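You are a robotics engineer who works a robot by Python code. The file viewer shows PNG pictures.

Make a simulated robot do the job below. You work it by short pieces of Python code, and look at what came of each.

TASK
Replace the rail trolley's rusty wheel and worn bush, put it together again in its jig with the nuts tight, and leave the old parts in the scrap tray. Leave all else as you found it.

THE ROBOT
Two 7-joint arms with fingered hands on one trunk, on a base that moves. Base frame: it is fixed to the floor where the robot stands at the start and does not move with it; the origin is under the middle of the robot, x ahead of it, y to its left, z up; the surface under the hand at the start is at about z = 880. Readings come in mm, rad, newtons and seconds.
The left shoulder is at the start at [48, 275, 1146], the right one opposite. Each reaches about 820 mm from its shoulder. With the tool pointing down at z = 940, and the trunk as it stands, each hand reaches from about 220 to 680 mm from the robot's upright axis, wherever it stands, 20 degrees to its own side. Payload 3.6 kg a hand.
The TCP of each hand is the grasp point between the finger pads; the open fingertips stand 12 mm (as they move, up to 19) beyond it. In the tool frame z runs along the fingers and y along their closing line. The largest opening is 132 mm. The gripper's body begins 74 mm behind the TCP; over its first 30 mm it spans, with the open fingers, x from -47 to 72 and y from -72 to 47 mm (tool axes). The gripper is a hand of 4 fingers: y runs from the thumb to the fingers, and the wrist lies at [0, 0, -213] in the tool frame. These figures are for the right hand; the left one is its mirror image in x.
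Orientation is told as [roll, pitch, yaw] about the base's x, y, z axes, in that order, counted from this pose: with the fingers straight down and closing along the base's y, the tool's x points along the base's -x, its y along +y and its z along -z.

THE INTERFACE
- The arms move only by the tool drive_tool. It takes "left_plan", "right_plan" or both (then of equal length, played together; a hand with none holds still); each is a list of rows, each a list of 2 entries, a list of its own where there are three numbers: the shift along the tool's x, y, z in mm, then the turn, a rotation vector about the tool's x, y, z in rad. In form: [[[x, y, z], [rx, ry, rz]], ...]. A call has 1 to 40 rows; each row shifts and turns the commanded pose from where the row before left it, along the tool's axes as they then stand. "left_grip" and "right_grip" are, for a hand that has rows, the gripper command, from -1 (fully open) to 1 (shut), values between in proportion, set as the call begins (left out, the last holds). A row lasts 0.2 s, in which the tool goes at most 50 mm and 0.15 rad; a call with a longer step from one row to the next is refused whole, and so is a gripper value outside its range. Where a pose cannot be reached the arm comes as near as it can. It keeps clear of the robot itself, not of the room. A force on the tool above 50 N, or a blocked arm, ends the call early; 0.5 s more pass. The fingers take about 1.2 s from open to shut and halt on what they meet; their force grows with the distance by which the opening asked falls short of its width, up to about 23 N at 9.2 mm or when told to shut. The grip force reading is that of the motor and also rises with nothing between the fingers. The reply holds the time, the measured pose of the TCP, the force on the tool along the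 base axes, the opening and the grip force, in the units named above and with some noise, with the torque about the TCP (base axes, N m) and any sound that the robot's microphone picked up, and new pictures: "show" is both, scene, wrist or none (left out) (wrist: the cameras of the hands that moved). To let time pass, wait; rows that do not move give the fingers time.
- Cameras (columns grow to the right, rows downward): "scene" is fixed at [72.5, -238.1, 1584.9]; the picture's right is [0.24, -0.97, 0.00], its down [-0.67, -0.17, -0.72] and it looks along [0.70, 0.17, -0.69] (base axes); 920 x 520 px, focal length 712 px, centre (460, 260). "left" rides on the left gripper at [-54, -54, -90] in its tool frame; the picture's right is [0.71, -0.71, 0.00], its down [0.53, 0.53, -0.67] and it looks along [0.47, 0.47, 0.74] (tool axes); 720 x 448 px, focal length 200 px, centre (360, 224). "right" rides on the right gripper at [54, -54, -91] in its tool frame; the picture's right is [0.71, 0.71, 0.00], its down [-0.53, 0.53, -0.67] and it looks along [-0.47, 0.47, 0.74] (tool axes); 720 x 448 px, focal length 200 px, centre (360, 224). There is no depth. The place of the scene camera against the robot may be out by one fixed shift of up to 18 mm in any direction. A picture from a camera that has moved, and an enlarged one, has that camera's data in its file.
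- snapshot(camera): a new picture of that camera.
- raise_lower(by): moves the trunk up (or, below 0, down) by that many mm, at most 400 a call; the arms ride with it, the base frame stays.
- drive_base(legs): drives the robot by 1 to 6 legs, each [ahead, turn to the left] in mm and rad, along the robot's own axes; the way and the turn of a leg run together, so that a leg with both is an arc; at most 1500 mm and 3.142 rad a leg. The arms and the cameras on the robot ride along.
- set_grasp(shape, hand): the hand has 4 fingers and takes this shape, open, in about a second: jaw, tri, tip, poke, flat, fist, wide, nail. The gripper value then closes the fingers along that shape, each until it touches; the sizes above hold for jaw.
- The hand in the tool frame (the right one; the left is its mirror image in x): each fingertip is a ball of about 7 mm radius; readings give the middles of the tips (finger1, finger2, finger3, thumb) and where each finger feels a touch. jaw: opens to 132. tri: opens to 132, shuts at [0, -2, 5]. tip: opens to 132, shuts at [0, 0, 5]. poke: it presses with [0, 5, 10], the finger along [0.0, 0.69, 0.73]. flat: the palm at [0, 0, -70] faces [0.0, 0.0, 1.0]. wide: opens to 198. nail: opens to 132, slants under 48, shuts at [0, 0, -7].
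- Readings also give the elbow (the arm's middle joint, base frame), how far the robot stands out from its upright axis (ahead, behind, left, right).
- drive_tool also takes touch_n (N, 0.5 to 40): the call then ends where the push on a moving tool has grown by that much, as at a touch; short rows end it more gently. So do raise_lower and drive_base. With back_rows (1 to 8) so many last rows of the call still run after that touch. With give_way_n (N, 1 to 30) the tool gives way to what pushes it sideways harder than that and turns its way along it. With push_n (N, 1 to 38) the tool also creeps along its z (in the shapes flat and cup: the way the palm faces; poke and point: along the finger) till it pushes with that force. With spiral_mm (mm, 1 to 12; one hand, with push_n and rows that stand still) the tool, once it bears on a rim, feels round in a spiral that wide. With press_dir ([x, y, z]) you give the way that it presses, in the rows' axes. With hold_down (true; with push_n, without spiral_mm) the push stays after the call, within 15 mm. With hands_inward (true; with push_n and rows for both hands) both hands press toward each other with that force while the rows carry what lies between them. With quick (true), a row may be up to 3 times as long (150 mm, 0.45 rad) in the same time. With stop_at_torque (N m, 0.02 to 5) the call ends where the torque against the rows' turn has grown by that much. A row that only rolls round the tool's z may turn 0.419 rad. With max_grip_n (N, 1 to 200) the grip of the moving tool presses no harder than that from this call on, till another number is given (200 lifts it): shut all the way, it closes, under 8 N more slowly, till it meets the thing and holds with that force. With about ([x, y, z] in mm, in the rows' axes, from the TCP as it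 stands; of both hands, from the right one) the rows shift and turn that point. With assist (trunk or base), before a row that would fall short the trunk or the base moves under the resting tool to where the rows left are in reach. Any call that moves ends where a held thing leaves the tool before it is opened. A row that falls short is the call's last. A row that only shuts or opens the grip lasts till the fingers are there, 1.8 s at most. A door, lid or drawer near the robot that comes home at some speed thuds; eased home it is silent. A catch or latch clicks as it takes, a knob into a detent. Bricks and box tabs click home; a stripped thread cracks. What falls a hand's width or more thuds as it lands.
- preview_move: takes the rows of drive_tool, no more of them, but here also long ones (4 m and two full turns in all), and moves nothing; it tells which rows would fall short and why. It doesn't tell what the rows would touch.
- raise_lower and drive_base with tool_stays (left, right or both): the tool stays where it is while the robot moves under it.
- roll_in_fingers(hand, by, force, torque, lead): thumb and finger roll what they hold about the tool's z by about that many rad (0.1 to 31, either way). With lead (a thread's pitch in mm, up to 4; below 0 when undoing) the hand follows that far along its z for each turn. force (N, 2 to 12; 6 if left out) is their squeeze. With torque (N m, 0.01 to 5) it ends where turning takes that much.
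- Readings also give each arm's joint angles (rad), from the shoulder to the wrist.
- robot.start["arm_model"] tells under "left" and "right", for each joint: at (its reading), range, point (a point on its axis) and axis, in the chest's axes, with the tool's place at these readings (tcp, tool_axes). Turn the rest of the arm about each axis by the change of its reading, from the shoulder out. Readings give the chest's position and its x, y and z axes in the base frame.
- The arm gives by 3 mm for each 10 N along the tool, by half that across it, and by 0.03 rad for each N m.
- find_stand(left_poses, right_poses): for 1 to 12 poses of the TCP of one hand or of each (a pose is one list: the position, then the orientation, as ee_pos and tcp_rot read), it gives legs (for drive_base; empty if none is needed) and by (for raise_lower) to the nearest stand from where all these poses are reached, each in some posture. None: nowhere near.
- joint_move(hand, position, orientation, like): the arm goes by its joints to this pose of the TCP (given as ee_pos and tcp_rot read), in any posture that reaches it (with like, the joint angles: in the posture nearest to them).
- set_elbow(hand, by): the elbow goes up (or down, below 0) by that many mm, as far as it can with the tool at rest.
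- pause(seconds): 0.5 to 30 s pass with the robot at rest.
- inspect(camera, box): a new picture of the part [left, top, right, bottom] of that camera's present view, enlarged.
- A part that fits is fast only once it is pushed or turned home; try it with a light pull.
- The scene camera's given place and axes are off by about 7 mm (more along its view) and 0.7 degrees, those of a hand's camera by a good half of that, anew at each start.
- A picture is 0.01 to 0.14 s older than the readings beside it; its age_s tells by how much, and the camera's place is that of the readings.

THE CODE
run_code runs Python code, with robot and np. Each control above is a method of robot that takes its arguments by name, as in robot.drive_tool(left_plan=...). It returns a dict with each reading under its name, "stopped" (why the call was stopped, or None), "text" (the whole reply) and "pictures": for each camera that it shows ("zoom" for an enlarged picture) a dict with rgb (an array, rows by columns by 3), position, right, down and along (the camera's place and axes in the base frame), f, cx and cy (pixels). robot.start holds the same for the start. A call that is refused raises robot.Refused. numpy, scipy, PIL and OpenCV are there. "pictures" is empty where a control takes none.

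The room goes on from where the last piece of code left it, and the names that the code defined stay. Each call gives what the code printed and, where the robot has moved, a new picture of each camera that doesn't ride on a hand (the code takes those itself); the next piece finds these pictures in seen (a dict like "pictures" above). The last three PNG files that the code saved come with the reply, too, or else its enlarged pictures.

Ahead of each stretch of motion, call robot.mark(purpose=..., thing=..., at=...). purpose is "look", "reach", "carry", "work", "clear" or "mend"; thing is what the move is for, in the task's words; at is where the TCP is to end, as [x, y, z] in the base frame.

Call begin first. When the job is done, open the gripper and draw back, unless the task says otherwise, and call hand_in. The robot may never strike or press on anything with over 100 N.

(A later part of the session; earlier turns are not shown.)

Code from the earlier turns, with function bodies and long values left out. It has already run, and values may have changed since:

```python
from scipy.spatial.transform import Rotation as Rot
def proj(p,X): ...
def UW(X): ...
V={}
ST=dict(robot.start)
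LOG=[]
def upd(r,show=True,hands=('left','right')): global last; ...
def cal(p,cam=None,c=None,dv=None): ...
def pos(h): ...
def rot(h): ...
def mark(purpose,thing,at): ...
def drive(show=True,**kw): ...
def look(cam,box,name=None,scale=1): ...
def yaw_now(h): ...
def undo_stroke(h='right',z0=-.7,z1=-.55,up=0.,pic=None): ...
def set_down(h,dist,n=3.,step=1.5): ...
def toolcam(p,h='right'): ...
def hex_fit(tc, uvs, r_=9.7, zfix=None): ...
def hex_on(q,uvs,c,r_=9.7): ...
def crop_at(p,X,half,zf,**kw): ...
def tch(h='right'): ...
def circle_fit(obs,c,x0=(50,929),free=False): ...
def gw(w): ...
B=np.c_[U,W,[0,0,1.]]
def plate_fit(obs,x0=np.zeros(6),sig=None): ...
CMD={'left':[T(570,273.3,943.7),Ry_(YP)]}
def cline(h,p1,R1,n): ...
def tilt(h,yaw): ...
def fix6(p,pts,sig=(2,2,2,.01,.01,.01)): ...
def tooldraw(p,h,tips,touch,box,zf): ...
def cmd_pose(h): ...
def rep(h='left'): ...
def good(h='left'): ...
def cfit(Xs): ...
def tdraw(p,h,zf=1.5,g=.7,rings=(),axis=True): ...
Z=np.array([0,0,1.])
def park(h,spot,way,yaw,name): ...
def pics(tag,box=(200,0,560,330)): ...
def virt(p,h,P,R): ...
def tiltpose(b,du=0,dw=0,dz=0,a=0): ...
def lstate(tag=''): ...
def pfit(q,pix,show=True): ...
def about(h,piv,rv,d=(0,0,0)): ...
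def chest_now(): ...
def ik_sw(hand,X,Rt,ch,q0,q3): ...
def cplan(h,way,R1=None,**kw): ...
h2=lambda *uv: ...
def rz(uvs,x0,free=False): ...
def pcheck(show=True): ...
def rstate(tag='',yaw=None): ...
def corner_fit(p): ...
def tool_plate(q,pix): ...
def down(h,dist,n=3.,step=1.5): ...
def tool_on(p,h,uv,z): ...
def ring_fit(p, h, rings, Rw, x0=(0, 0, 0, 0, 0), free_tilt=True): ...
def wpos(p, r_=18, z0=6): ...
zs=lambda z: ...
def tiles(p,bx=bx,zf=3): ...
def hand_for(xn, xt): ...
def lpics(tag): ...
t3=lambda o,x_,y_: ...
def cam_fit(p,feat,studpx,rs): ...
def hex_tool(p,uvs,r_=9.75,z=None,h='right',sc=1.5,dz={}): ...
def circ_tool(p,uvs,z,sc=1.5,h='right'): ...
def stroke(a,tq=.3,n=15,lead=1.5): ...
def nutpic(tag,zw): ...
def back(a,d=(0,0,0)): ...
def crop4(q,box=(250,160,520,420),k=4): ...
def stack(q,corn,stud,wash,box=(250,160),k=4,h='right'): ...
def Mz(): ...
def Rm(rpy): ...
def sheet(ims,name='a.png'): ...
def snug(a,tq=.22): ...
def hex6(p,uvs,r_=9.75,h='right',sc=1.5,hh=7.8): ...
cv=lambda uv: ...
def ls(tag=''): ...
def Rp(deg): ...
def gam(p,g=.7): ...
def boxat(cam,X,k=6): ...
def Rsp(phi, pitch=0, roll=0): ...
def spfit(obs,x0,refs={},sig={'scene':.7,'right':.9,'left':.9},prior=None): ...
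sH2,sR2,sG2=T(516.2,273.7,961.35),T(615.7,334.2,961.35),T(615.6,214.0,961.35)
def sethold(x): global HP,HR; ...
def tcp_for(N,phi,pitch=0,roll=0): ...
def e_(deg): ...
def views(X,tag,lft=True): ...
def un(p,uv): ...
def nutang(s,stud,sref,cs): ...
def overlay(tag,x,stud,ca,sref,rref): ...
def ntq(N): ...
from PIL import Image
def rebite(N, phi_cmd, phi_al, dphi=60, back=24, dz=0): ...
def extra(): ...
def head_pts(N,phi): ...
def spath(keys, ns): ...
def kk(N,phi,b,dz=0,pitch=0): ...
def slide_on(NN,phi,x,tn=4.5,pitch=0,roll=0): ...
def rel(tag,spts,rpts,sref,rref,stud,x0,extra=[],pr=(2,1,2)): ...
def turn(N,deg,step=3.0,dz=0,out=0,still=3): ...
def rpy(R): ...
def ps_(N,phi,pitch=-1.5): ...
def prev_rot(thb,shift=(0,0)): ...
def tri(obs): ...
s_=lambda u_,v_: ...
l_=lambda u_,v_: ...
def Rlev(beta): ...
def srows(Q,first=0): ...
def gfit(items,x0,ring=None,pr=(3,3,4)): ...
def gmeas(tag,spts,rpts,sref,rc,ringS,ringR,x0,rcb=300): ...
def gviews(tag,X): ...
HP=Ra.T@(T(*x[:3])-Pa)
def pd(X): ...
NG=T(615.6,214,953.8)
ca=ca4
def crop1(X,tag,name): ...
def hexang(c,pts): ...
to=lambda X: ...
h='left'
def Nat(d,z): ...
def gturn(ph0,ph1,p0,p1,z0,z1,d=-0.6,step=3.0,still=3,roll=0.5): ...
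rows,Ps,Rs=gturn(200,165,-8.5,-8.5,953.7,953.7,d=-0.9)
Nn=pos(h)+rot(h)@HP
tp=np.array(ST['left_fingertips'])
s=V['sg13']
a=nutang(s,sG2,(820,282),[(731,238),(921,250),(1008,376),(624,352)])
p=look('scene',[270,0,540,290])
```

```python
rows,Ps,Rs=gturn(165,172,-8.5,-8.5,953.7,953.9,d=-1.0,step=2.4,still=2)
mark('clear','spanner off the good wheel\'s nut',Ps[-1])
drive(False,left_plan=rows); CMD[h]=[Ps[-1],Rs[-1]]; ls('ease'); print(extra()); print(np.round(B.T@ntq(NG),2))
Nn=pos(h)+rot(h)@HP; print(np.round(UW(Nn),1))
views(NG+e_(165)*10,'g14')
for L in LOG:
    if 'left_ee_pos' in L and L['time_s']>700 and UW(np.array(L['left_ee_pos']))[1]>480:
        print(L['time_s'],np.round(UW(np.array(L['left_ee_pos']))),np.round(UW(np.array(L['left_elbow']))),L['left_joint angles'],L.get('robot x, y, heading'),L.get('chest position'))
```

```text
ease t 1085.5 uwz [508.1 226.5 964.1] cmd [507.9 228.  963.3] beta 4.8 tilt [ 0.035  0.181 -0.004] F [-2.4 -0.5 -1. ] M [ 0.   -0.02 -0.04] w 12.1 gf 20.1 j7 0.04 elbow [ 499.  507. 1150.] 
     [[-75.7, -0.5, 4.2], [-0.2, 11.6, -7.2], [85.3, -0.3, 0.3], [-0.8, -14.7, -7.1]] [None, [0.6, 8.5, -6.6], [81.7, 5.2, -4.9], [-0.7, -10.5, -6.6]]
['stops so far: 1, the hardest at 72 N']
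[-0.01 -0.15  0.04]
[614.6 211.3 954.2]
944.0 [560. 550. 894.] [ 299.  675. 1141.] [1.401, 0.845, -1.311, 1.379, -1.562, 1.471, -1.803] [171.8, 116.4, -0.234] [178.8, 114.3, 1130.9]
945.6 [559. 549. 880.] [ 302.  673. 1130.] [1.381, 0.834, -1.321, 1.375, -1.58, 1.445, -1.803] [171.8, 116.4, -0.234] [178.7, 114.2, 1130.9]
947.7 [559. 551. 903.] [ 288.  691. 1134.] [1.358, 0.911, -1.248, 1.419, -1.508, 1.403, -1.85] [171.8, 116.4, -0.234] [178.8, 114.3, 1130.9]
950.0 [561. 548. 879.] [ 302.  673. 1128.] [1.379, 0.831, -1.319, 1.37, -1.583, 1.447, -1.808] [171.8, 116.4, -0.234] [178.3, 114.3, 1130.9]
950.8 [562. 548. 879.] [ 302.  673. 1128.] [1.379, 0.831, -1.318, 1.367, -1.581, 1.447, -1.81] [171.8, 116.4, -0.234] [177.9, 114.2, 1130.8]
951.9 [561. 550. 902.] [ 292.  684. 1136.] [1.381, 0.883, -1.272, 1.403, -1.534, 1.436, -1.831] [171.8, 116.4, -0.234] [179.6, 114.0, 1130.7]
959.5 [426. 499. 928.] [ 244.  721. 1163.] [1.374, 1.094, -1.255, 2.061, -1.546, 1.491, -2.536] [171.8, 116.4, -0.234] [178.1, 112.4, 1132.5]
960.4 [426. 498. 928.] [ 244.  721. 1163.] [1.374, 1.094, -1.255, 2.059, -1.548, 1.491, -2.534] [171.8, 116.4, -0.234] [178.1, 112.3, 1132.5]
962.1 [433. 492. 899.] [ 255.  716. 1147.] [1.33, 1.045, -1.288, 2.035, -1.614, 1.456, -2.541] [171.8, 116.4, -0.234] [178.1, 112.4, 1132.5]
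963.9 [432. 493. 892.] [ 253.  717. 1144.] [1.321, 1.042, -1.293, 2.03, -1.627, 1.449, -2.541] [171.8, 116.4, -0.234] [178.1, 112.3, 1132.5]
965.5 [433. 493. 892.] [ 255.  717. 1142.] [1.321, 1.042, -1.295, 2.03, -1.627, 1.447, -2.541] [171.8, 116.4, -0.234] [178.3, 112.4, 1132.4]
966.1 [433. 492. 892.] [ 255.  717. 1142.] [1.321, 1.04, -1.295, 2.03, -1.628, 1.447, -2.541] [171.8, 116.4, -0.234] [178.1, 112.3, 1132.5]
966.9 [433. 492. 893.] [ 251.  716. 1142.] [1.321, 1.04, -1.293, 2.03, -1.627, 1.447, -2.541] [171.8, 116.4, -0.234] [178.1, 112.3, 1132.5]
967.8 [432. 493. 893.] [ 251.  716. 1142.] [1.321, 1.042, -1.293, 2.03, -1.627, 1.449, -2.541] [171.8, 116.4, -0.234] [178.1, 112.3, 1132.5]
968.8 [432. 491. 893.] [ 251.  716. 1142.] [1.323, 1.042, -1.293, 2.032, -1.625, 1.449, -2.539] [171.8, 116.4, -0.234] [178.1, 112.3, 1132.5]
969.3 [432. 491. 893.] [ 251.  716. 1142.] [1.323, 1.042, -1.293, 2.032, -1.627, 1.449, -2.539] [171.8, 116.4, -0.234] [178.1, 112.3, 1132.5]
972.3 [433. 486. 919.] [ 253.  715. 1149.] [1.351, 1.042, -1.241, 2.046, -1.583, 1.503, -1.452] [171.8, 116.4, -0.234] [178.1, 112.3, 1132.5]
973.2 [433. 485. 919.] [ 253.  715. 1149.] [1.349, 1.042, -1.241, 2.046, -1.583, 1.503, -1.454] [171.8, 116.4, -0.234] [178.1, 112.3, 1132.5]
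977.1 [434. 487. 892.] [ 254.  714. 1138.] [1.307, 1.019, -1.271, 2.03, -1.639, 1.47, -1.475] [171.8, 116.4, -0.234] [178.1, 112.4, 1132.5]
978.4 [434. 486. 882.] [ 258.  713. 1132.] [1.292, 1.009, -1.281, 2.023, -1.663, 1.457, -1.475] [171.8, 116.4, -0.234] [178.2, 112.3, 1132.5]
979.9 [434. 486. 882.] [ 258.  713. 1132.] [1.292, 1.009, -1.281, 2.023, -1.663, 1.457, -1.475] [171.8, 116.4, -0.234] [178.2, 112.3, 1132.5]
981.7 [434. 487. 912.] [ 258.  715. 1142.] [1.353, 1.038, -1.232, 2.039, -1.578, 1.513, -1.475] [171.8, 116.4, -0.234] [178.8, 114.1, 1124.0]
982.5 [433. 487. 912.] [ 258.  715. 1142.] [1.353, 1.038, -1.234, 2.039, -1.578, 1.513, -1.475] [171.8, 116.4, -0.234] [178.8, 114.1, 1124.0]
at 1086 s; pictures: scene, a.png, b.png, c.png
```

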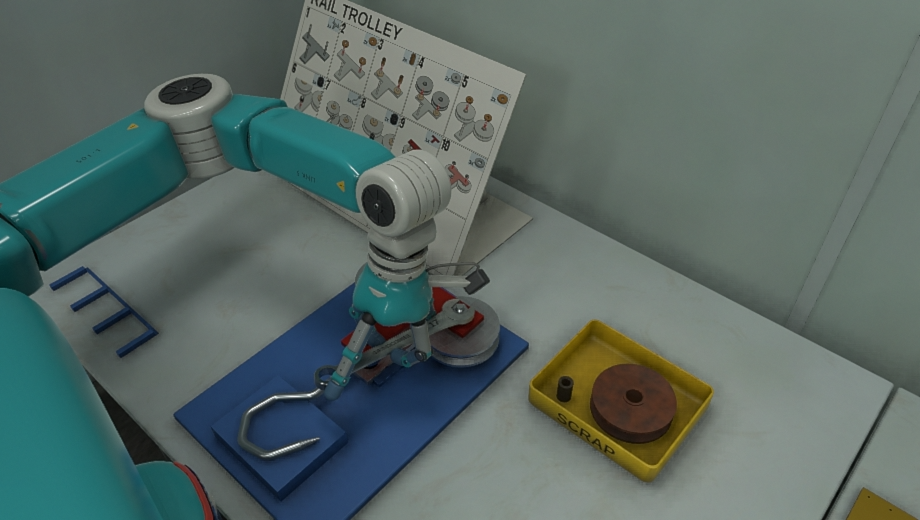

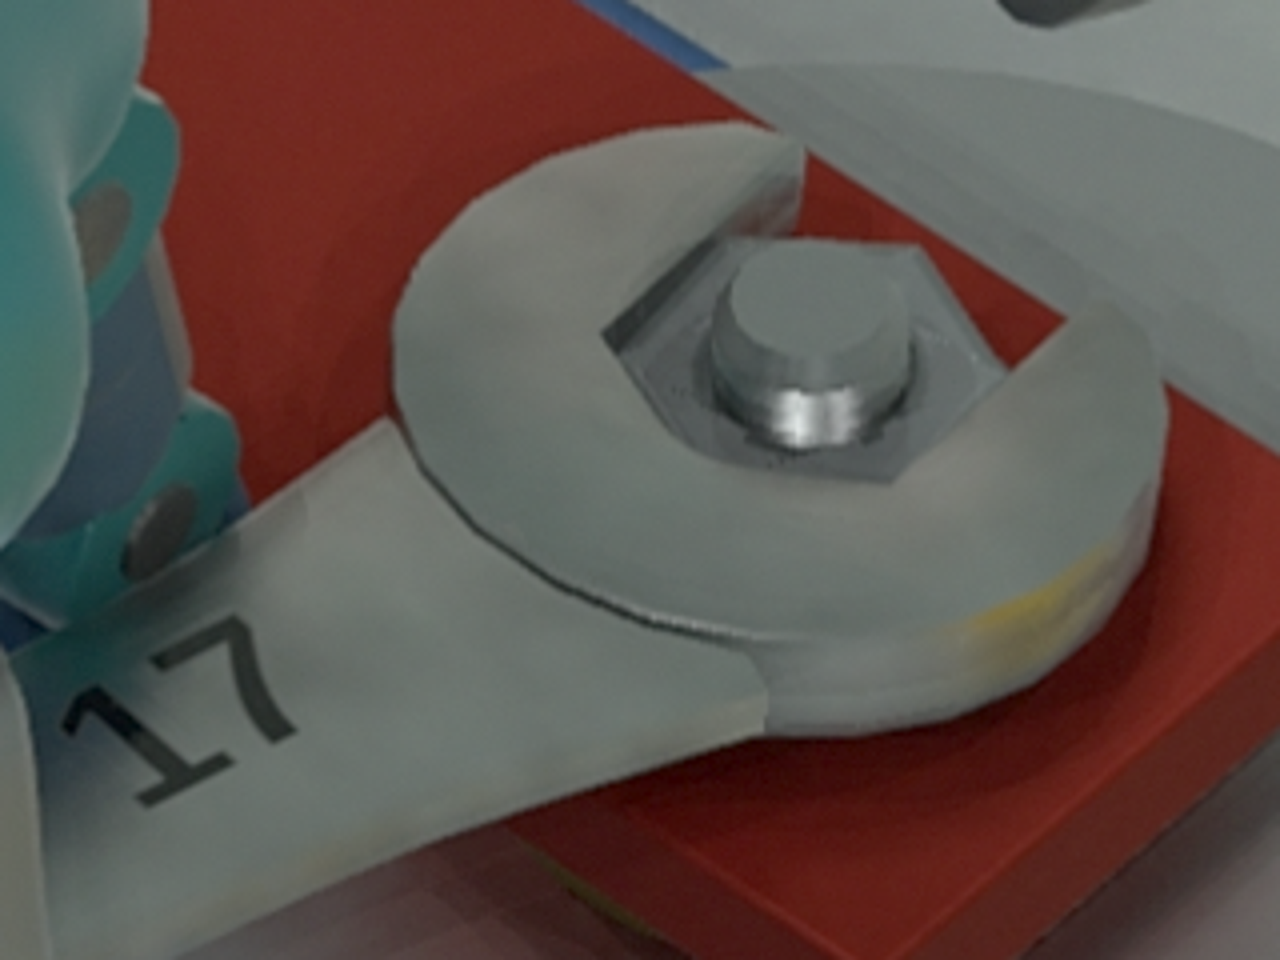

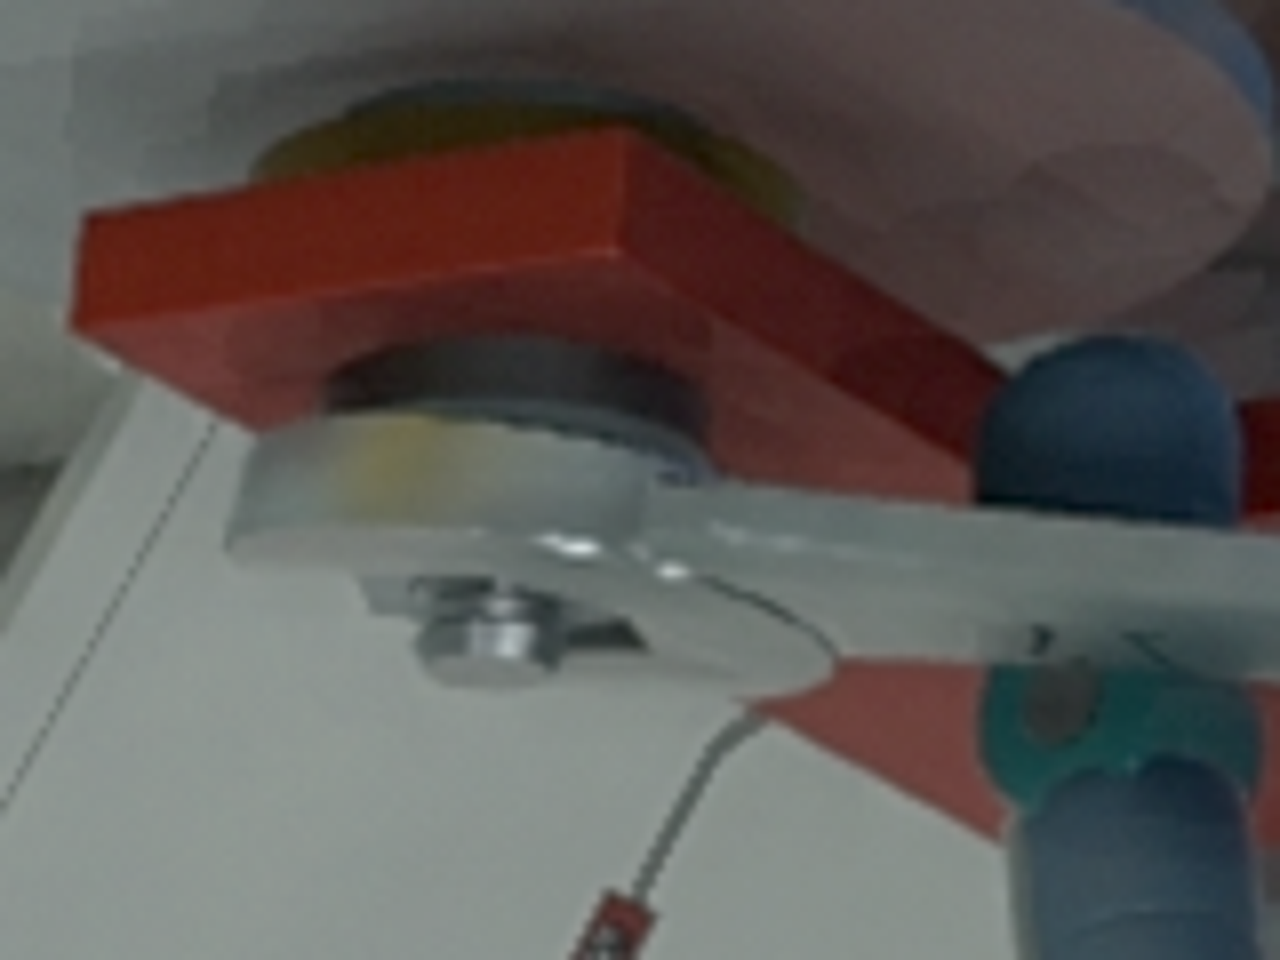

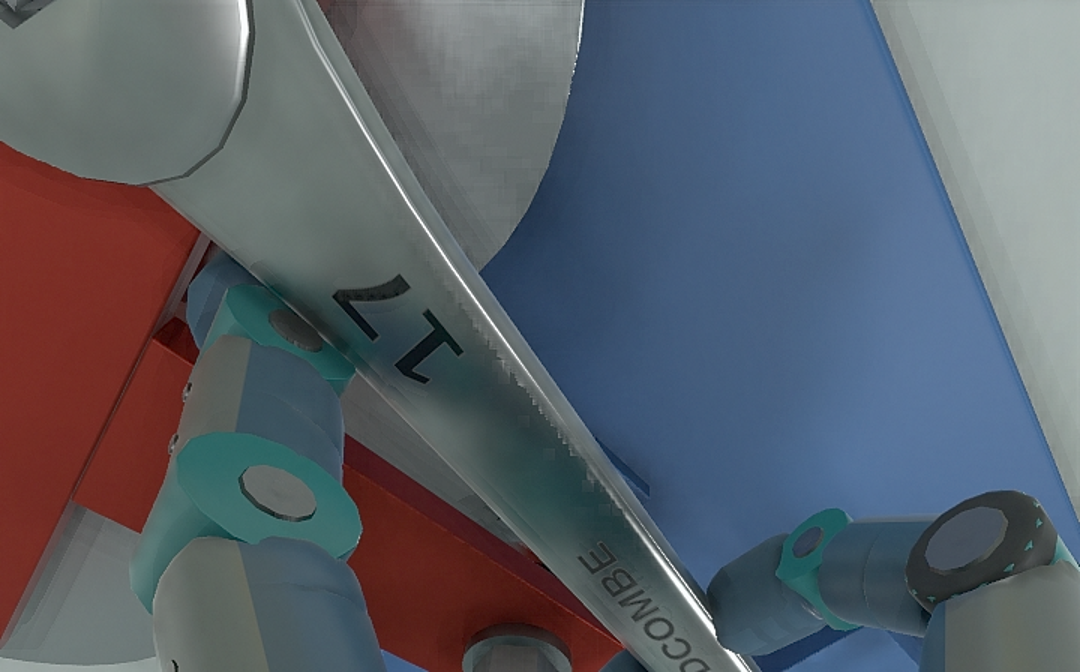

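```python
a2=e_(172.3-165)
def Nb(d,z): 
    p=UW(NG+a2*d); return [p[0],p[1],z]
Q=np.array([Nb(d,z)+[172.2,pt,0.5] for d,z,pt in [(-3,953.9,-8.5),(-6.5,954,-8.5),(-11,954.2,-8.5),(-16,954.8,-8.5),(-21,956.5,-8.5),(-25,960,-8.5)]])
rows,Ps,Rs=srows(Q)
mark('clear','spanner off the good wheel\'s nut',Ps[-1])
drive(False,left_plan=rows,touch_n=8); CMD[h]=[Ps[-1],Rs[-1]]; ls('off'); print(extra())
if not last['stopped']:
    Q=np.array([Nb(d,z)+[172.2,pt,0.5] for d,z,pt in [(-27,968,-8),(-28,982,-6.5),(-28,998,-4.5),(-28,1010,-3),(-28,1015,-2)]])
    rows,Ps,Rs=srows(Q)
    mark('carry','spanner back to its place on the bench',Ps[-1])
    drive(False,left_plan=rows); CMD[h]=[Ps[-1],Rs[-1]]; ls('up'); print(extra())
for L in LOG:
    if 'left_ee_pos' in L and (958<L['time_s']<983 or 1035<L['time_s']<1069):
        print(L['time_s'],np.round(UW(np.array(L['left_ee_pos'])),1),L['left_grip_width'],L['left_finger_force'],L['left_fingertips'],np.round(UW(np.array(L.get('left_mean force',L['left_force']))),1))
views(NG,'g15')
```

```text
off t 1087.1 uwz [485.4 225.9 969.4] cmd [484.  224.5 969.4] beta 5.3 tilt [ 0.035  0.182 -0.005] F [-0.3 -0.4 -1.1] M [-0.01  0.02  0.01] w 12.1 gf 19.3 j7 0.129 elbow [ 499.  507. 1154.] 
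     [[-75.7, -0.5, 4.2], [-0.2, 11.6, -7.2], [85.3, -0.3, 0.3], [0.4, -12.7, -7.5]] [None, [0.9, 7.9, -7.8], [81.2, 4.8, -5.4], [0.0, -9.4, -7.3]]
['stops so far: 1, the hardest at 72 N']
up t 1088.5 uwz [ 481.7  225.4 1012.9] cmd [ 480.7  224.2 1012.2] beta 5.1 tilt [ 0.016  0.067 -0.001] F [ 0.3  0.3 -0.8] M [-0.01  0.04  0.02] w 12.1 gf 20.0 j7 0.206 elbow [ 498.  508. 1181.] 
     [[-75.7, -0.5, 4.2], [-0.2, 11.6, -7.2], [85.3, -0.3, 0.3], [0.4, -12.7, -7.5]] [None, [0.9, 8.3, -7.2], [81.2, 5.2, -4.8], [-0.7, -9.9, -6.5]]
['stops so far: 1, the hardest at 72 N']
959.5 [426.2 498.5 927.6] 47.1 0.0 [[-93.8, 0.5, -8.5], [0.1, 28.9, -7.5], [96.0, 0.2, -10.0], [0.0, -30.2, -6.7]] [ 0.7 -0.1 -0.7]
960.4 [426.3 498.5 927.5] 126.6 0.1 [[-70.0, 0.2, 8.0], [0.6, 70.8, 6.4], [73.5, -0.3, 5.6], [0.1, -70.0, 5.9]] [-0.8 -0.3  0. ]
962.1 [433.5 492.2 899.4] 57.3 4.7 [[-32.5, -0.1, 6.0], [-0.2, 32.0, 5.4], [31.7, -0.1, 5.0], [-0.3, -38.3, 5.4]] [0.1 0.5 0.2]
963.9 [432.2 492.7 892.5] 53.8 0.0 [[-34.7, 0.3, 5.1], [0.0, 32.2, 5.4], [32.8, -0.8, 4.7], [-0.1, -32.3, 4.8]] [-0.3  0.9  1.7]
965.5 [432.6 492.8 892.3] 22.7 16.3 [[-8.0, 0.4, -0.8], [0.8, 10.1, 1.3], [11.4, 0.4, 1.0], [0.7, -9.1, 0.4]] [-0.1  0.3  1.1]
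966.1 [432.5 492.5 892.5] 18.0 15.5 [[-4.7, 0.1, -1.1], [0.3, 4.4, -0.1], [7.6, 0.1, -0.9], [0.8, -7.5, 0.6]] [-0.2  0.1 -0.3]
966.9 [432.7 492.4 892.8] 15.6 0.1 [[-14.1, 0.4, 4.8], [0.1, 12.1, 3.7], [13.9, 0.7, 4.7], [0.0, -14.8, 4.9]] [ 0.  -0.7  0.6]
967.8 [432.1 492.6 892.7] 34.6 13.7 [[-21.8, -0.5, 4.3], [-0.4, 19.1, 3.4], [22.3, 0.4, 4.2], [0.4, -23.4, 5.1]] [ 0.2 -0.4  0.4]
968.8 [431.7 491.  893.3] 63.0 0.1 [[-39.6, -0.2, 4.9], [0.3, 37.6, 5.4], [38.4, 0.6, 4.7], [0.4, -36.6, 4.6]] [-0.1  0.2 -0.6]
969.3 [431.6 491.2 893.2] 62.7 0.0 [[-37.6, 0.5, 5.0], [0.3, 37.6, 5.4], [38.4, 0.6, 4.7], [0.4, -36.6, 4.6]] [0.3 0.3 0.3]
972.3 [433.  485.6 918.7] 62.7 0.0 [[-37.6, 0.5, 5.0], [0.3, 37.6, 5.4], [38.4, 0.6, 4.7], [0.4, -36.6, 4.6]] [-0.3  0.2  0.6]
973.2 [433.  485.5 918.6] 129.0 0.1 [[-90.0, -0.4, -5.0], [-0.1, 71.4, 6.3], [89.0, -0.1, -4.3], [0.4, -71.5, 5.8]] [ 0.3  1.1 -0.3]
977.1 [433.6 486.9 892.5] 27.9 0.0 [[-96.2, -0.3, -10.5], [-0.2, 20.6, -7.5], [95.9, -0.4, -9.3], [0.4, -20.7, -7.1]] [ 0.4 -0.5 -0.5]
978.4 [433.9 485.6 882.2] 27.9 0.1 [[-96.2, -0.3, -10.5], [-0.2, 20.6, -7.5], [95.9, -0.4, -9.3], [0.4, -20.7, -7.1]] [ 0.1  0.6 -0.4]
979.9 [433.9 485.6 882.2] 14.7 9.4 [[-87.2, 0.1, -3.5], [-0.1, 12.7, -6.2], [89.2, 0.1, -2.6], [-0.4, -14.1, -7.7]] [ 0.  -0.   0.1]
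981.7 [433.5 486.8 911.7] 15.0 8.5 [[-75.8, -0.4, 3.9], [-0.1, 12.7, -6.2], [76.5, -0.6, 3.7], [-0.4, -14.1, -7.7]] [ 0.1 -0.1 -1. ]
982.5 [433.5 486.8 911.6] 13.9 20.2 [[-75.8, -0.4, 3.9], [-0.2, 13.0, -8.7], [75.6, 0.0, 3.0], [0.6, -11.6, -9.0]] [ 0.1 -0.2 -1.2]
1035.9 [ 552.9  109.8 1000. ] 8.9 5.9 [[-89.6, 0.1, -4.7], [0.3, 11.9, -5.4], [89.6, 0.2, -4.3], [-0.2, -12.3, -6.6]] [ 0.6 -0.6 -1.8]
1038.6 [482.2  53.5 901.8] 9.0 4.8 [[-89.6, 0.1, -4.7], [0.3, 11.9, -5.4], [89.6, 0.2, -4.3], [-0.2, -12.3, -6.6]] [-0.4 -0.2 -1.7]
1040.3 [482.   53.1 885.4] 9.3 4.8 [[-90.9, -0.4, -6.0], [0.3, 11.9, -5.4], [89.6, 0.2, -4.3], [-0.2, -12.3, -6.6]] [-0.4  0.8  1.7]
1042.0 [483.4  52.8 884.4] 26.9 0.1 [[-97.4, -0.4, -10.5], [0.4, 19.5, -5.9], [92.8, -0.1, -5.8], [0.4, -21.1, -5.9]] [-0.4 -0.1  0.7]
1043.0 [476.7  48.4 882.9] 26.9 0.0 [[-96.2, 0.4, -9.0], [0.4, 19.5, -5.9], [92.0, -0.1, -6.1], [0.4, -21.1, -5.9]] [ 0.9  0.2 -0.1]
1044.3 [476.6  48.4 882.7] 14.0 5.1 [[-90.1, 0.1, -5.1], [0.0, 13.0, -6.8], [90.2, 0.0, -4.6], [-0.6, -14.1, -6.8]] [0.1 0.2 0.2]
1045.8 [476.4  48.3 882.8] 29.7 0.0 [[-95.8, 0.4, -9.6], [0.0, 21.0, -6.7], [95.3, -0.9, -8.2], [-0.3, -21.7, -6.7]] [ 0.2 -0.   0.6]
1047.0 [476.4  47.9 878.9] 30.6 0.0 [[-95.8, 0.4, -9.6], [0.0, 21.0, -6.7], [95.3, -0.9, -8.2], [0.1, -20.2, -6.5]] [-0.2 -0.3  2.3]
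1048.1 [476.2  47.9 878.8] 16.1 9.8 [[-94.6, 0.4, -9.0], [0.1, 12.8, -7.8], [93.2, 0.1, -6.9], [0.1, -14.4, -7.0]] [0.6 0.4 3.5]
1049.7 [476.6  48.  902.6] 13.1 5.5 [[-85.3, 0.2, -0.8], [0.1, 12.8, -7.8], [85.6, -0.3, -0.6], [0.1, -14.1, -6.9]] [ 0.2  0.  -1.2]
1050.3 [476.5  48.5 902.5] 13.1 4.8 [[-87.1, -0.1, -2.8], [0.1, 12.8, -7.8], [88.9, -0.3, -2.8], [0.1, -14.1, -6.9]] [-0.1  0.4 -1.2]
1053.2 [563.9  86.1 969.5] 13.0 5.5 [[-88.1, 0.2, -2.4], [0.3, 12.3, -7.4], [90.4, 0.7, -4.3], [0.2, -13.4, -7.8]] [-0.7 -0.9 -0.8]
1054.5 [564.5  85.5 971.9] 13.1 5.3 [[-88.1, 0.2, -2.4], [0.3, 12.3, -7.4], [90.4, 0.7, -4.3], [0.2, -13.4, -7.8]] [-0.1  0.1 -1.4]
1056.2 [563.8  85.1 971. ] 11.4 5.1 [[-84.6, 0.2, 0.1], [0.3, 12.3, -7.4], [85.6, 0.5, -0.7], [0.2, -13.4, -7.8]] [ 0.3 -0.2 -1.4]
1059.3 [494.2  45.7 918.4] 10.7 15.3 [[-74.6, -0.5, 3.7], [0.1, 12.0, -5.4], [77.5, -0.1, 2.7], [-0.1, -11.1, -7.8]] [-0.1  0.2  0. ]
1061.6 [494.5  46.3 887.9] 11.7 8.7 [[-87.8, 0.5, -3.4], [-0.3, 10.9, -8.3], [88.1, -0.8, -0.9], [-0.6, -12.7, -6.3]] [-1.1  0.4  1.5]
1063.5 [493.9  46.9 887.4] 29.2 0.0 [[-95.9, -0.2, -10.8], [-0.1, 21.2, -6.3], [96.0, 0.5, -9.4], [0.0, -22.0, -7.1]] [-0.2 -0.7  0.6]
1064.6 [493.4  52.6 880.7] 29.2 0.0 [[-95.9, -0.2, -10.8], [-0.1, 21.2, -6.3], [96.0, 0.5, -9.4], [0.0, -22.0, -7.1]] [ 0.4 -0.5 -0.7]
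1065.0 [492.5  54.9 881.9] 29.2 0.0 [[-95.9, -0.2, -10.8], [-0.1, 21.2, -6.3], [96.0, 0.5, -9.4], [0.0, -22.0, -7.1]] [-0.5  0.3 -0.4]
1066.7 [492.4  54.7 882.3] 14.7 9.8 [[-87.9, 0.7, -2.6], [0.1, 13.1, -6.5], [89.9, -0.1, -3.6], [0.8, -15.0, -6.9]] [ 0.1 -0.1  0.3]
1068.1 [492.9  52.9 910.9] 14.0 10.1 [[-76.3, 0.2, 4.0], [0.1, 13.1, -6.5], [85.9, 0.1, -1.2], [0.8, -15.0, -6.9]] [ 0.5  0.2 -0.4]
1068.7 [493.   52.8 910.6] 13.4 19.8 [[-76.7, -0.1, 4.8], [0.4, 12.3, -8.4], [85.9, 0.1, -1.2], [-0.2, -13.1, -7.2]] [-0.2 -0.  -1.8]
at 1088 s; pictures: scene, a.png, b.png, c.png
```

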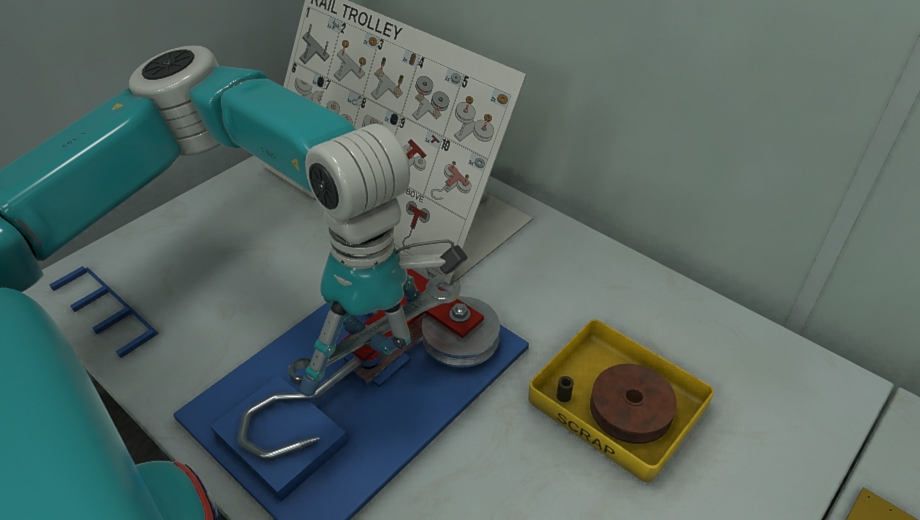

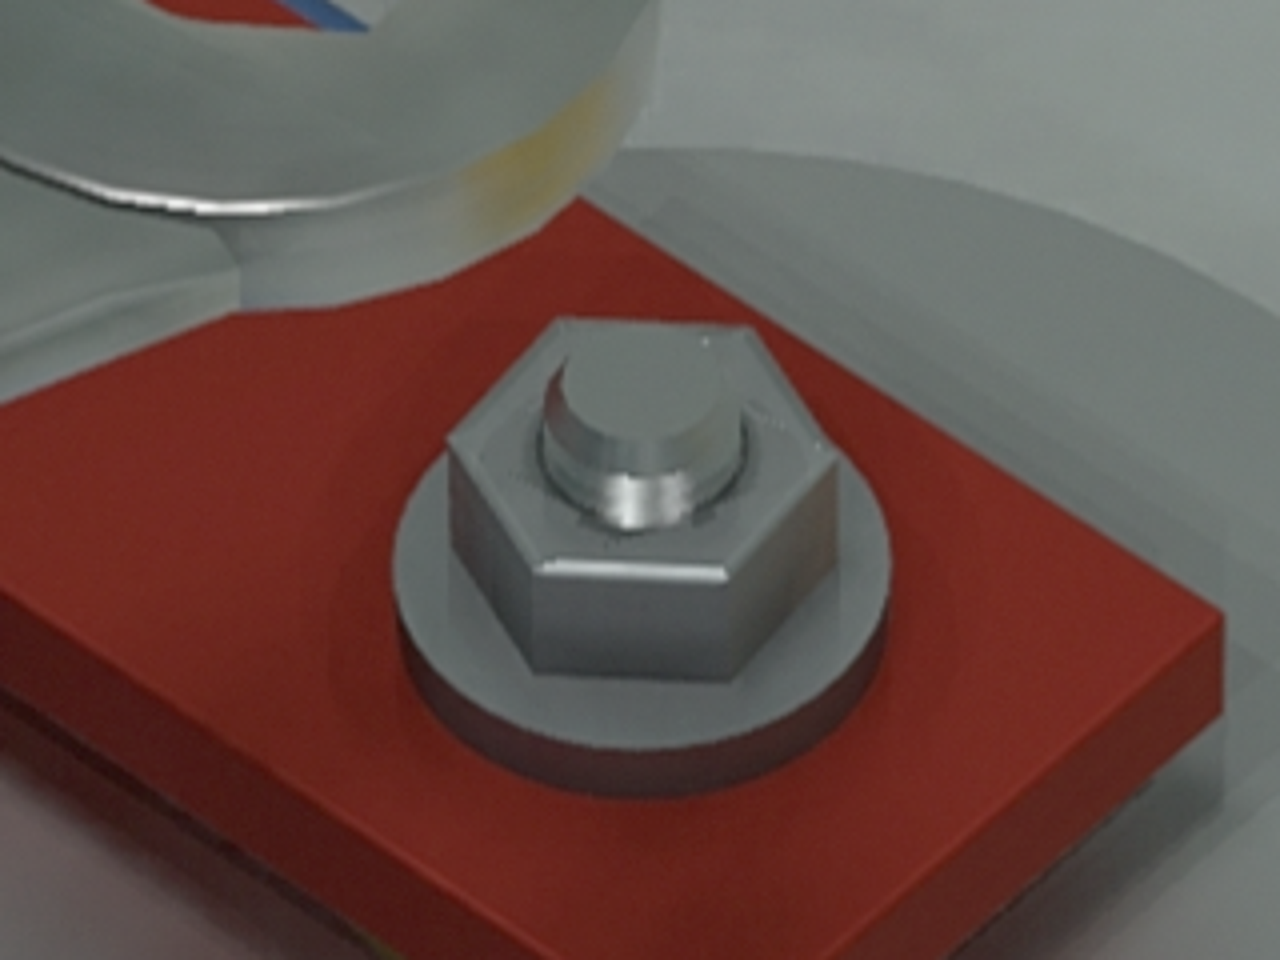

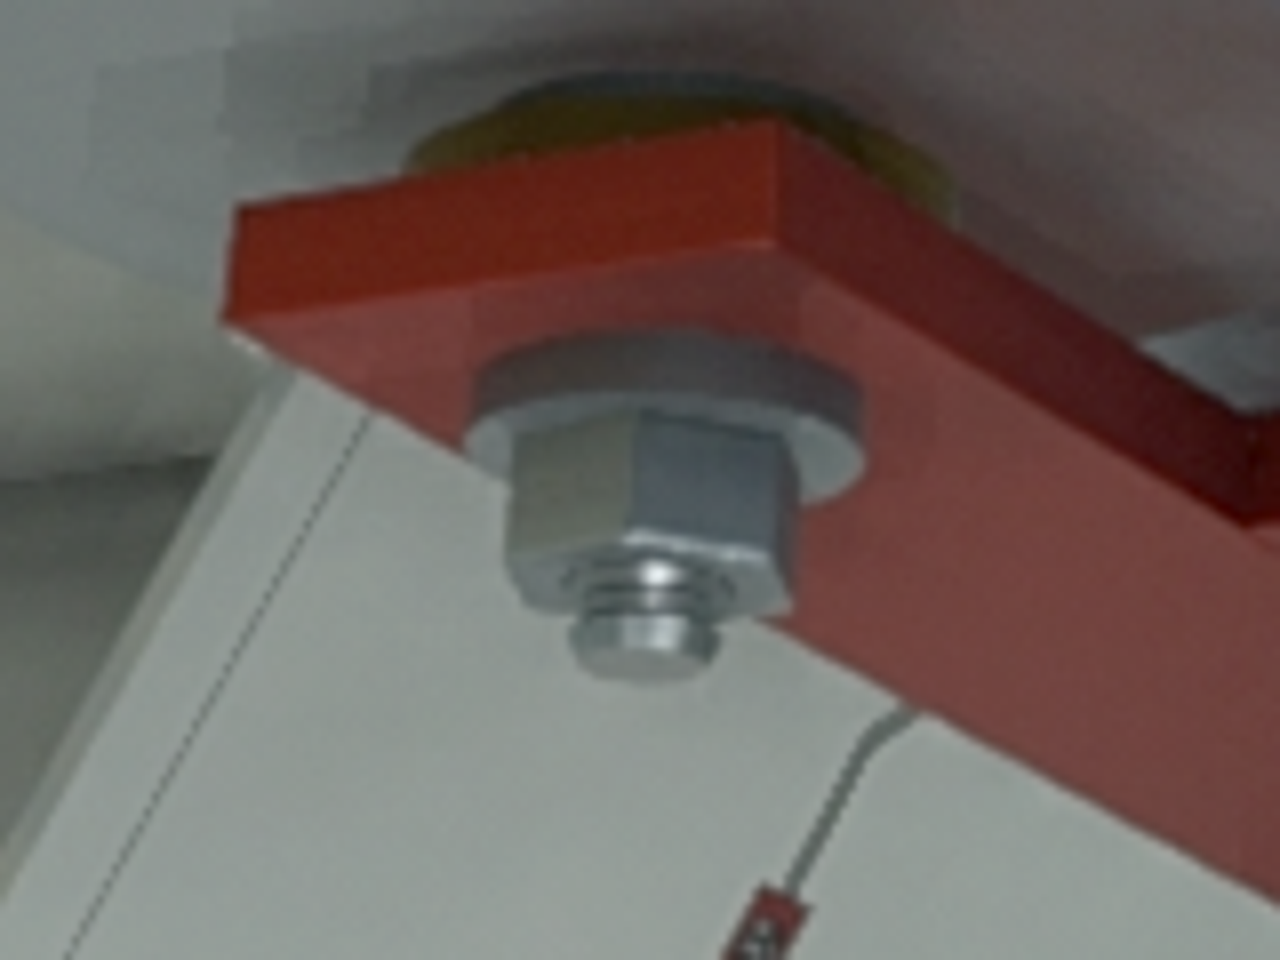

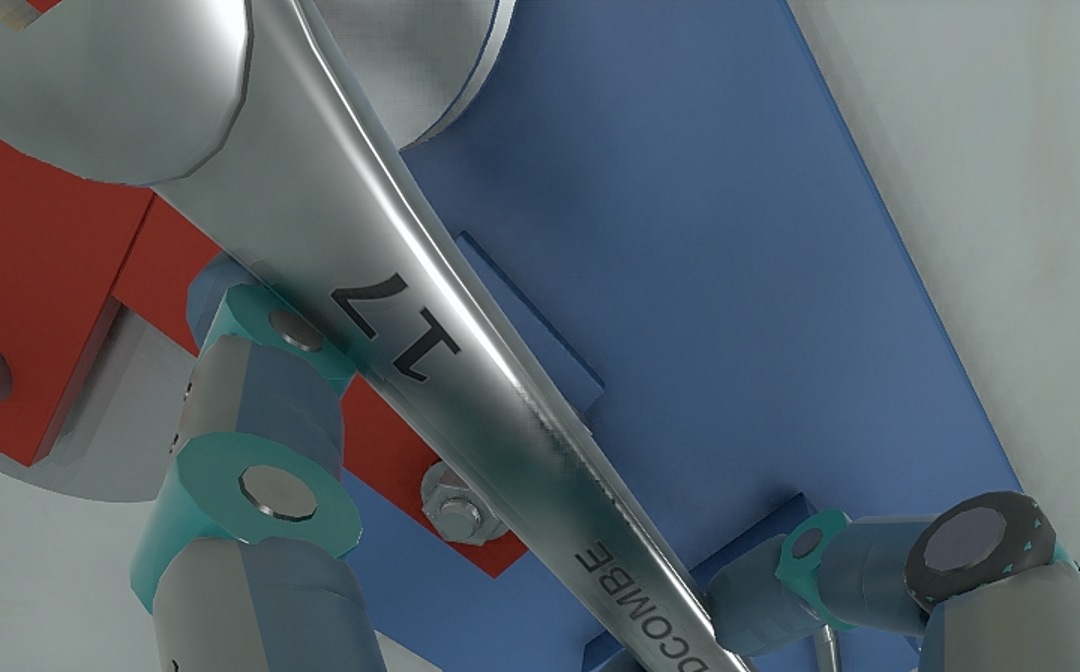

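```python
hd0=ST['robot x, y, heading'][2]; Rl0=CMD[h][1].copy(); off0=cmd_pose(h)[0]-CMD[h][0]
bx=np.array([*ST['robot x, y, heading'][:2],0]); Rz=Rot.from_euler('z',0.43).as_matrix()
est=bx+Rz@(pos(h)-bx)-50*np.array([np.cos(hd0+.215),np.sin(hd0+.215),0])
mark('carry','spanner back to its place on the bench',est)
r=upd(robot.drive_base(legs=[[-50,0.43]]),False)
hd1=ST['robot x, y, heading'][2]; Rz=Rot.from_euler('z',hd1-hd0).as_matrix()
CMD[h]=[cmd_pose(h)[0]-Rz@off0,Rz@Rl0]
ls('base'); print(extra()); print(ST['robot x, y, heading'],np.round(UW(np.array(ST['chest position']))),np.round(UW(pos('right'))))
print(np.round(Rot.from_matrix(CMD[h][1].T@rot(h)).as_rotvec(),3))
print(robot.start['arm_model']['left'])
```

```text
Traceback (most recent call last):
  File "code398", line 8, in <module>
    ls('base'); print(extra()); print(ST['robot x, y, heading'],np.round(UW(np.array(ST['chest position']))),np.round(UW(pos('right'))))
    ~~^^^^^^^^
  File "code288", line 5, in ls
    print(tag,'t',ST['time_s'],'uwz',np.round(UW(pos(hh)),1),'cmd',np.round(UW(CMD[hh][0]),1),'beta %.1f'%np.degrees(yw-th),'tilt',np.round(tilt(hh,yw),3),'F',np.round(F(hh),1),'M',np.round(B.T@np.array(ST[hh+'_moment']),2),'w',ST[hh+'_grip_width'],'gf',ST[hh+'_finger_force'],'j7',ST[hh+'_joint angles'][6],'elbow',np.round(UW(np.array(ST['left_elbow']))),last['stopped'] or '')
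                                                                                                                                            ~~~~^^^^^^^
  File "code126", line 8, in tilt
    def tilt(h,yaw): return B.T@Rot.from_matrix(rot(h)@Ry_(yaw).T).as_rotvec()
                                                       ~~~^^^^^
  File "code20", line 6, in Ry_
    def Ry_(yaw): return Rz(yaw)@R0
                         ~~^^^^^
TypeError: 'numpy.ndarray' object is not callable
at 1091 s; pictures: scene
```

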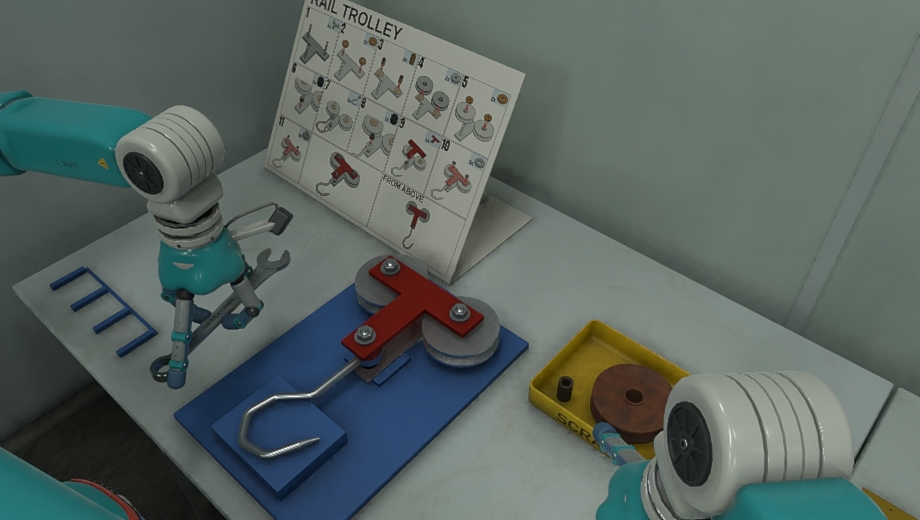

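```python
def Rz(a): return Rot.from_euler('z',a).as_matrix()
ls('base'); print(extra()); print(ST['robot x, y, heading'],np.round(UW(np.array(ST['chest position']))),np.round(UW(pos('right'))))
print(np.round(Rot.from_matrix(CMD[h][1].T@rot(h)).as_rotvec(),3))
print(robot.start['arm_model']['left'])
ims=[]
for nm,S in(('H',sH2),('R',sR2),('G',sG2)):
    p=boxat('scene',S-Z*6); V['fin'+nm]=p
    u_,v_=proj(cal(p),S-Z*6); b=(int(u_-80),int(v_-75),int(u_-80)+160,int(v_-75)+150); p['box']=b; p['k']=4
    ims.append(gam(p).crop(b).resize((640,600),Image.BICUBIC))
for im,n in zip(ims,'abc'): im.save(n+'.png')
```

```text
base t 1090.8 uwz [ 389.   362.9 1013.2] cmd [ 387.6  362.8 1011.9] beta 29.6 tilt [-0.016  0.068 -0.001] F [ 0.  -0.9 -1.8] M [-0.    0.02  0.  ] w 12.1 gf 20.7 j7 0.206 elbow [ 286.  628. 1182.] 
     [[-75.7, -0.5, 4.2], [-0.2, 11.6, -7.2], [85.3, -0.3, 0.3], [0.4, -12.7, -7.5]] [None, [1.7, 7.6, -7.4], [80.5, 4.9, -5.1], [-1.0, -9.3, -7.2]]
['stops so far: 1, the hardest at 72 N']
[128.3, 138.2, -0.239] [  54.  186. 1127.] [ 431. -112. 1069.]
[-0.002  0.003  0.002]
{'at': [1.78565, 0.85643, -1.01508, 1.62333, -1.22906, 1.91916, -0.31974], 'range': [[-1.15192, 2.96706], [-0.40143, 2.56563], [-2.56563, 2.56563], [0.03491, 2.51327], [-2.86234, 2.86234], [-2.00713, 2.00713], [-3.00197, 3.00197]], 'point': [[18.8, 214.6, 1.5], [38.4, 275.4, 24.8], [116.1, 317.6, 55.7], [306.7, 390.8, 138.5], [357.3, 320.3, 181.2], [412.4, 145.6, 250.4], [414.6, 145.6, 195.4]], 'axis': [[0.0003, -0.9553, -0.2955], [-0.2141, -0.2887, 0.9332], [-0.8293, -0.451, -0.3299], [0.4542, -0.2002, -0.8681], [-0.2815, 0.8923, -0.353], [0.9486, 0.3143, 0.0378], [-0.0399, 0.0002, 0.9992]], 'slides': [False, False, False, False, False, False, False], 'tcp': [420.9, 145.6, 37.6], 'tool_axes':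 [[-0.9992, 0.0, -0.0399], [0.0, 1.0, -0.0002], [0.0399, -0.0002, -0.9992]]}
at 1091 s; pictures: a.png, b.png, c.png
```

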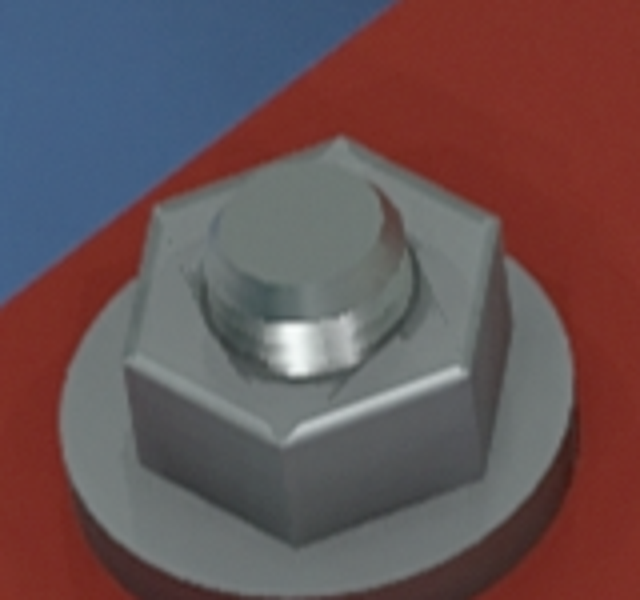

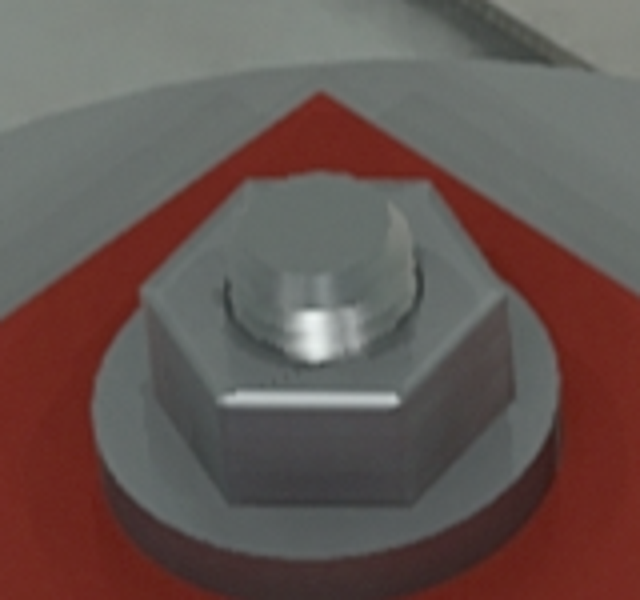

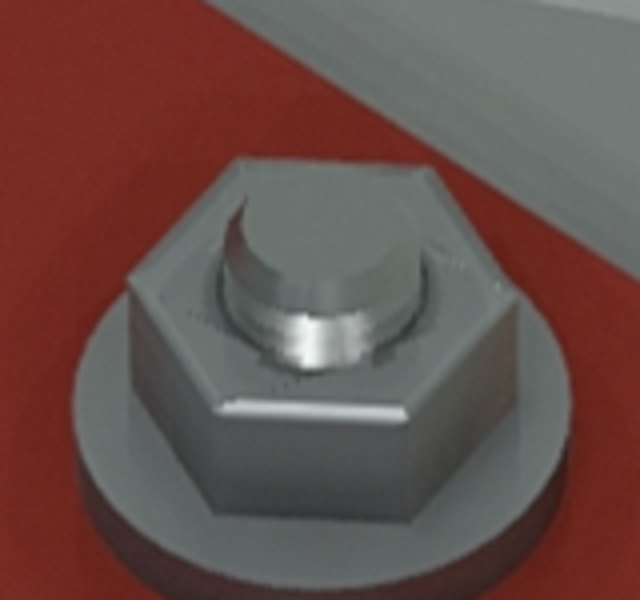

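```python
print('H',nutang(V['finH'],sH2,(303,222),[(340,136),(502,219),(468,377),(283,447),(124,363),(156,208)]))
print('R',nutang(V['finR'],sR2,(315,224),[(246,180),(430,180),(508,291),(404,407),(215,405),(140,292)]))
print('G',nutang(V['finG'],sG2,(328,226),[(238,157),(430,168),(519,297),(409,420),(212,412),(126,279)]))
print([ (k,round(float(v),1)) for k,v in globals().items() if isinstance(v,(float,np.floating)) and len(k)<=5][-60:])
print(list(V.keys())[-80:])
```

```text
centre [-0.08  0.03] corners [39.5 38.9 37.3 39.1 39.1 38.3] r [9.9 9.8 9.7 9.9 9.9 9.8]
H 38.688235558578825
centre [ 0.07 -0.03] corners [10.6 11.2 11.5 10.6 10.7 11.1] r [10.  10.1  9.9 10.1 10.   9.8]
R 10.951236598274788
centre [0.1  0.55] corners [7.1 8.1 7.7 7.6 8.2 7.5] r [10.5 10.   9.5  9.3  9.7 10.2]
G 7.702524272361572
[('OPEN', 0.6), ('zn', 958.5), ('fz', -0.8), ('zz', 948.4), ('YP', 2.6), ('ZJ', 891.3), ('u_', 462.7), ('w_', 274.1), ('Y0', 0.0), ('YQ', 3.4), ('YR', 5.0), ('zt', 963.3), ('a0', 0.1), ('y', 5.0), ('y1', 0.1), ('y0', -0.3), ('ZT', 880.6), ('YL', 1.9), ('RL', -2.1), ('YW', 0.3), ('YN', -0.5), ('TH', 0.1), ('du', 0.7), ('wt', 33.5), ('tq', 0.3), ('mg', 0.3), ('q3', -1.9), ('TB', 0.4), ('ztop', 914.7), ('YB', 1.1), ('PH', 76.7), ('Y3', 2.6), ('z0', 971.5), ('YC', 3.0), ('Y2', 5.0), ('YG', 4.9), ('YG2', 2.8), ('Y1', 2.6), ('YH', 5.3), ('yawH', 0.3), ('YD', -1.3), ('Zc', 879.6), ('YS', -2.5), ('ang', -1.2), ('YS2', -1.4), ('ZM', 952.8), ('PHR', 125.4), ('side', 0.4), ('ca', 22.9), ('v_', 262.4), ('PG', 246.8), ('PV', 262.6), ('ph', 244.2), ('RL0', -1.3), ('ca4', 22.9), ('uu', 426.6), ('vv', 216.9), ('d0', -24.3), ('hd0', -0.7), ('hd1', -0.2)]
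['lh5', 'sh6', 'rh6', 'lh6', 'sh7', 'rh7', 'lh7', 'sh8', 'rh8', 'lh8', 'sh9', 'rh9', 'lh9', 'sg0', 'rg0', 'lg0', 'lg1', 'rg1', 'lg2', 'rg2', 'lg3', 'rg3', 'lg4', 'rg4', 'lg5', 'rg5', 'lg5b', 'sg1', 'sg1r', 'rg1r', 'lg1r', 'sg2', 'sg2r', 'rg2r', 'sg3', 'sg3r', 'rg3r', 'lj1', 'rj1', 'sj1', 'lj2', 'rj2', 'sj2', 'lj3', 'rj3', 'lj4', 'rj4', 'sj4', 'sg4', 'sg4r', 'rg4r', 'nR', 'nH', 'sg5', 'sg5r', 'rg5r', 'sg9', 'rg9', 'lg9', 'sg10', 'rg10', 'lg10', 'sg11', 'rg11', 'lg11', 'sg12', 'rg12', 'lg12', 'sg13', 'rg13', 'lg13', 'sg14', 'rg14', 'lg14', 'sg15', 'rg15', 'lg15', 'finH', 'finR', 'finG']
at 1091 s; pictures: none, as the robot has not moved
```

```python
seen_l=0
for L in LOG:
    ex=[x for x in L.get('text','').split('\n') if not x.startswith(('left','right','time_s','stands out','chest','trunk','robot x','stops so far'))]
    if any('roll' in e or 'torque' in e or 'sound' in e or 'crack' in e for e in ex):
        print(L['time_s'],[e[:170] for e in ex],L.get('right_moment'))
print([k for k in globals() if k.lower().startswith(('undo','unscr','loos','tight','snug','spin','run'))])
```

```text
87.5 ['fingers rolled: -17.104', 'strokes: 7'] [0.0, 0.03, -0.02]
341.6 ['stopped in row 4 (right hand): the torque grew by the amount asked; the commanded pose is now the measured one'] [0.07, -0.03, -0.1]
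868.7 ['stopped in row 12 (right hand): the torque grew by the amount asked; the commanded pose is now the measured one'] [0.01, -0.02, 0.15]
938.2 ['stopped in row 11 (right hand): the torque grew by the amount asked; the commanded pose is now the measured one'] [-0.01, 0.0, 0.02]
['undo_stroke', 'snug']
at 1091 s; pictures: none, as the robot has not moved
```

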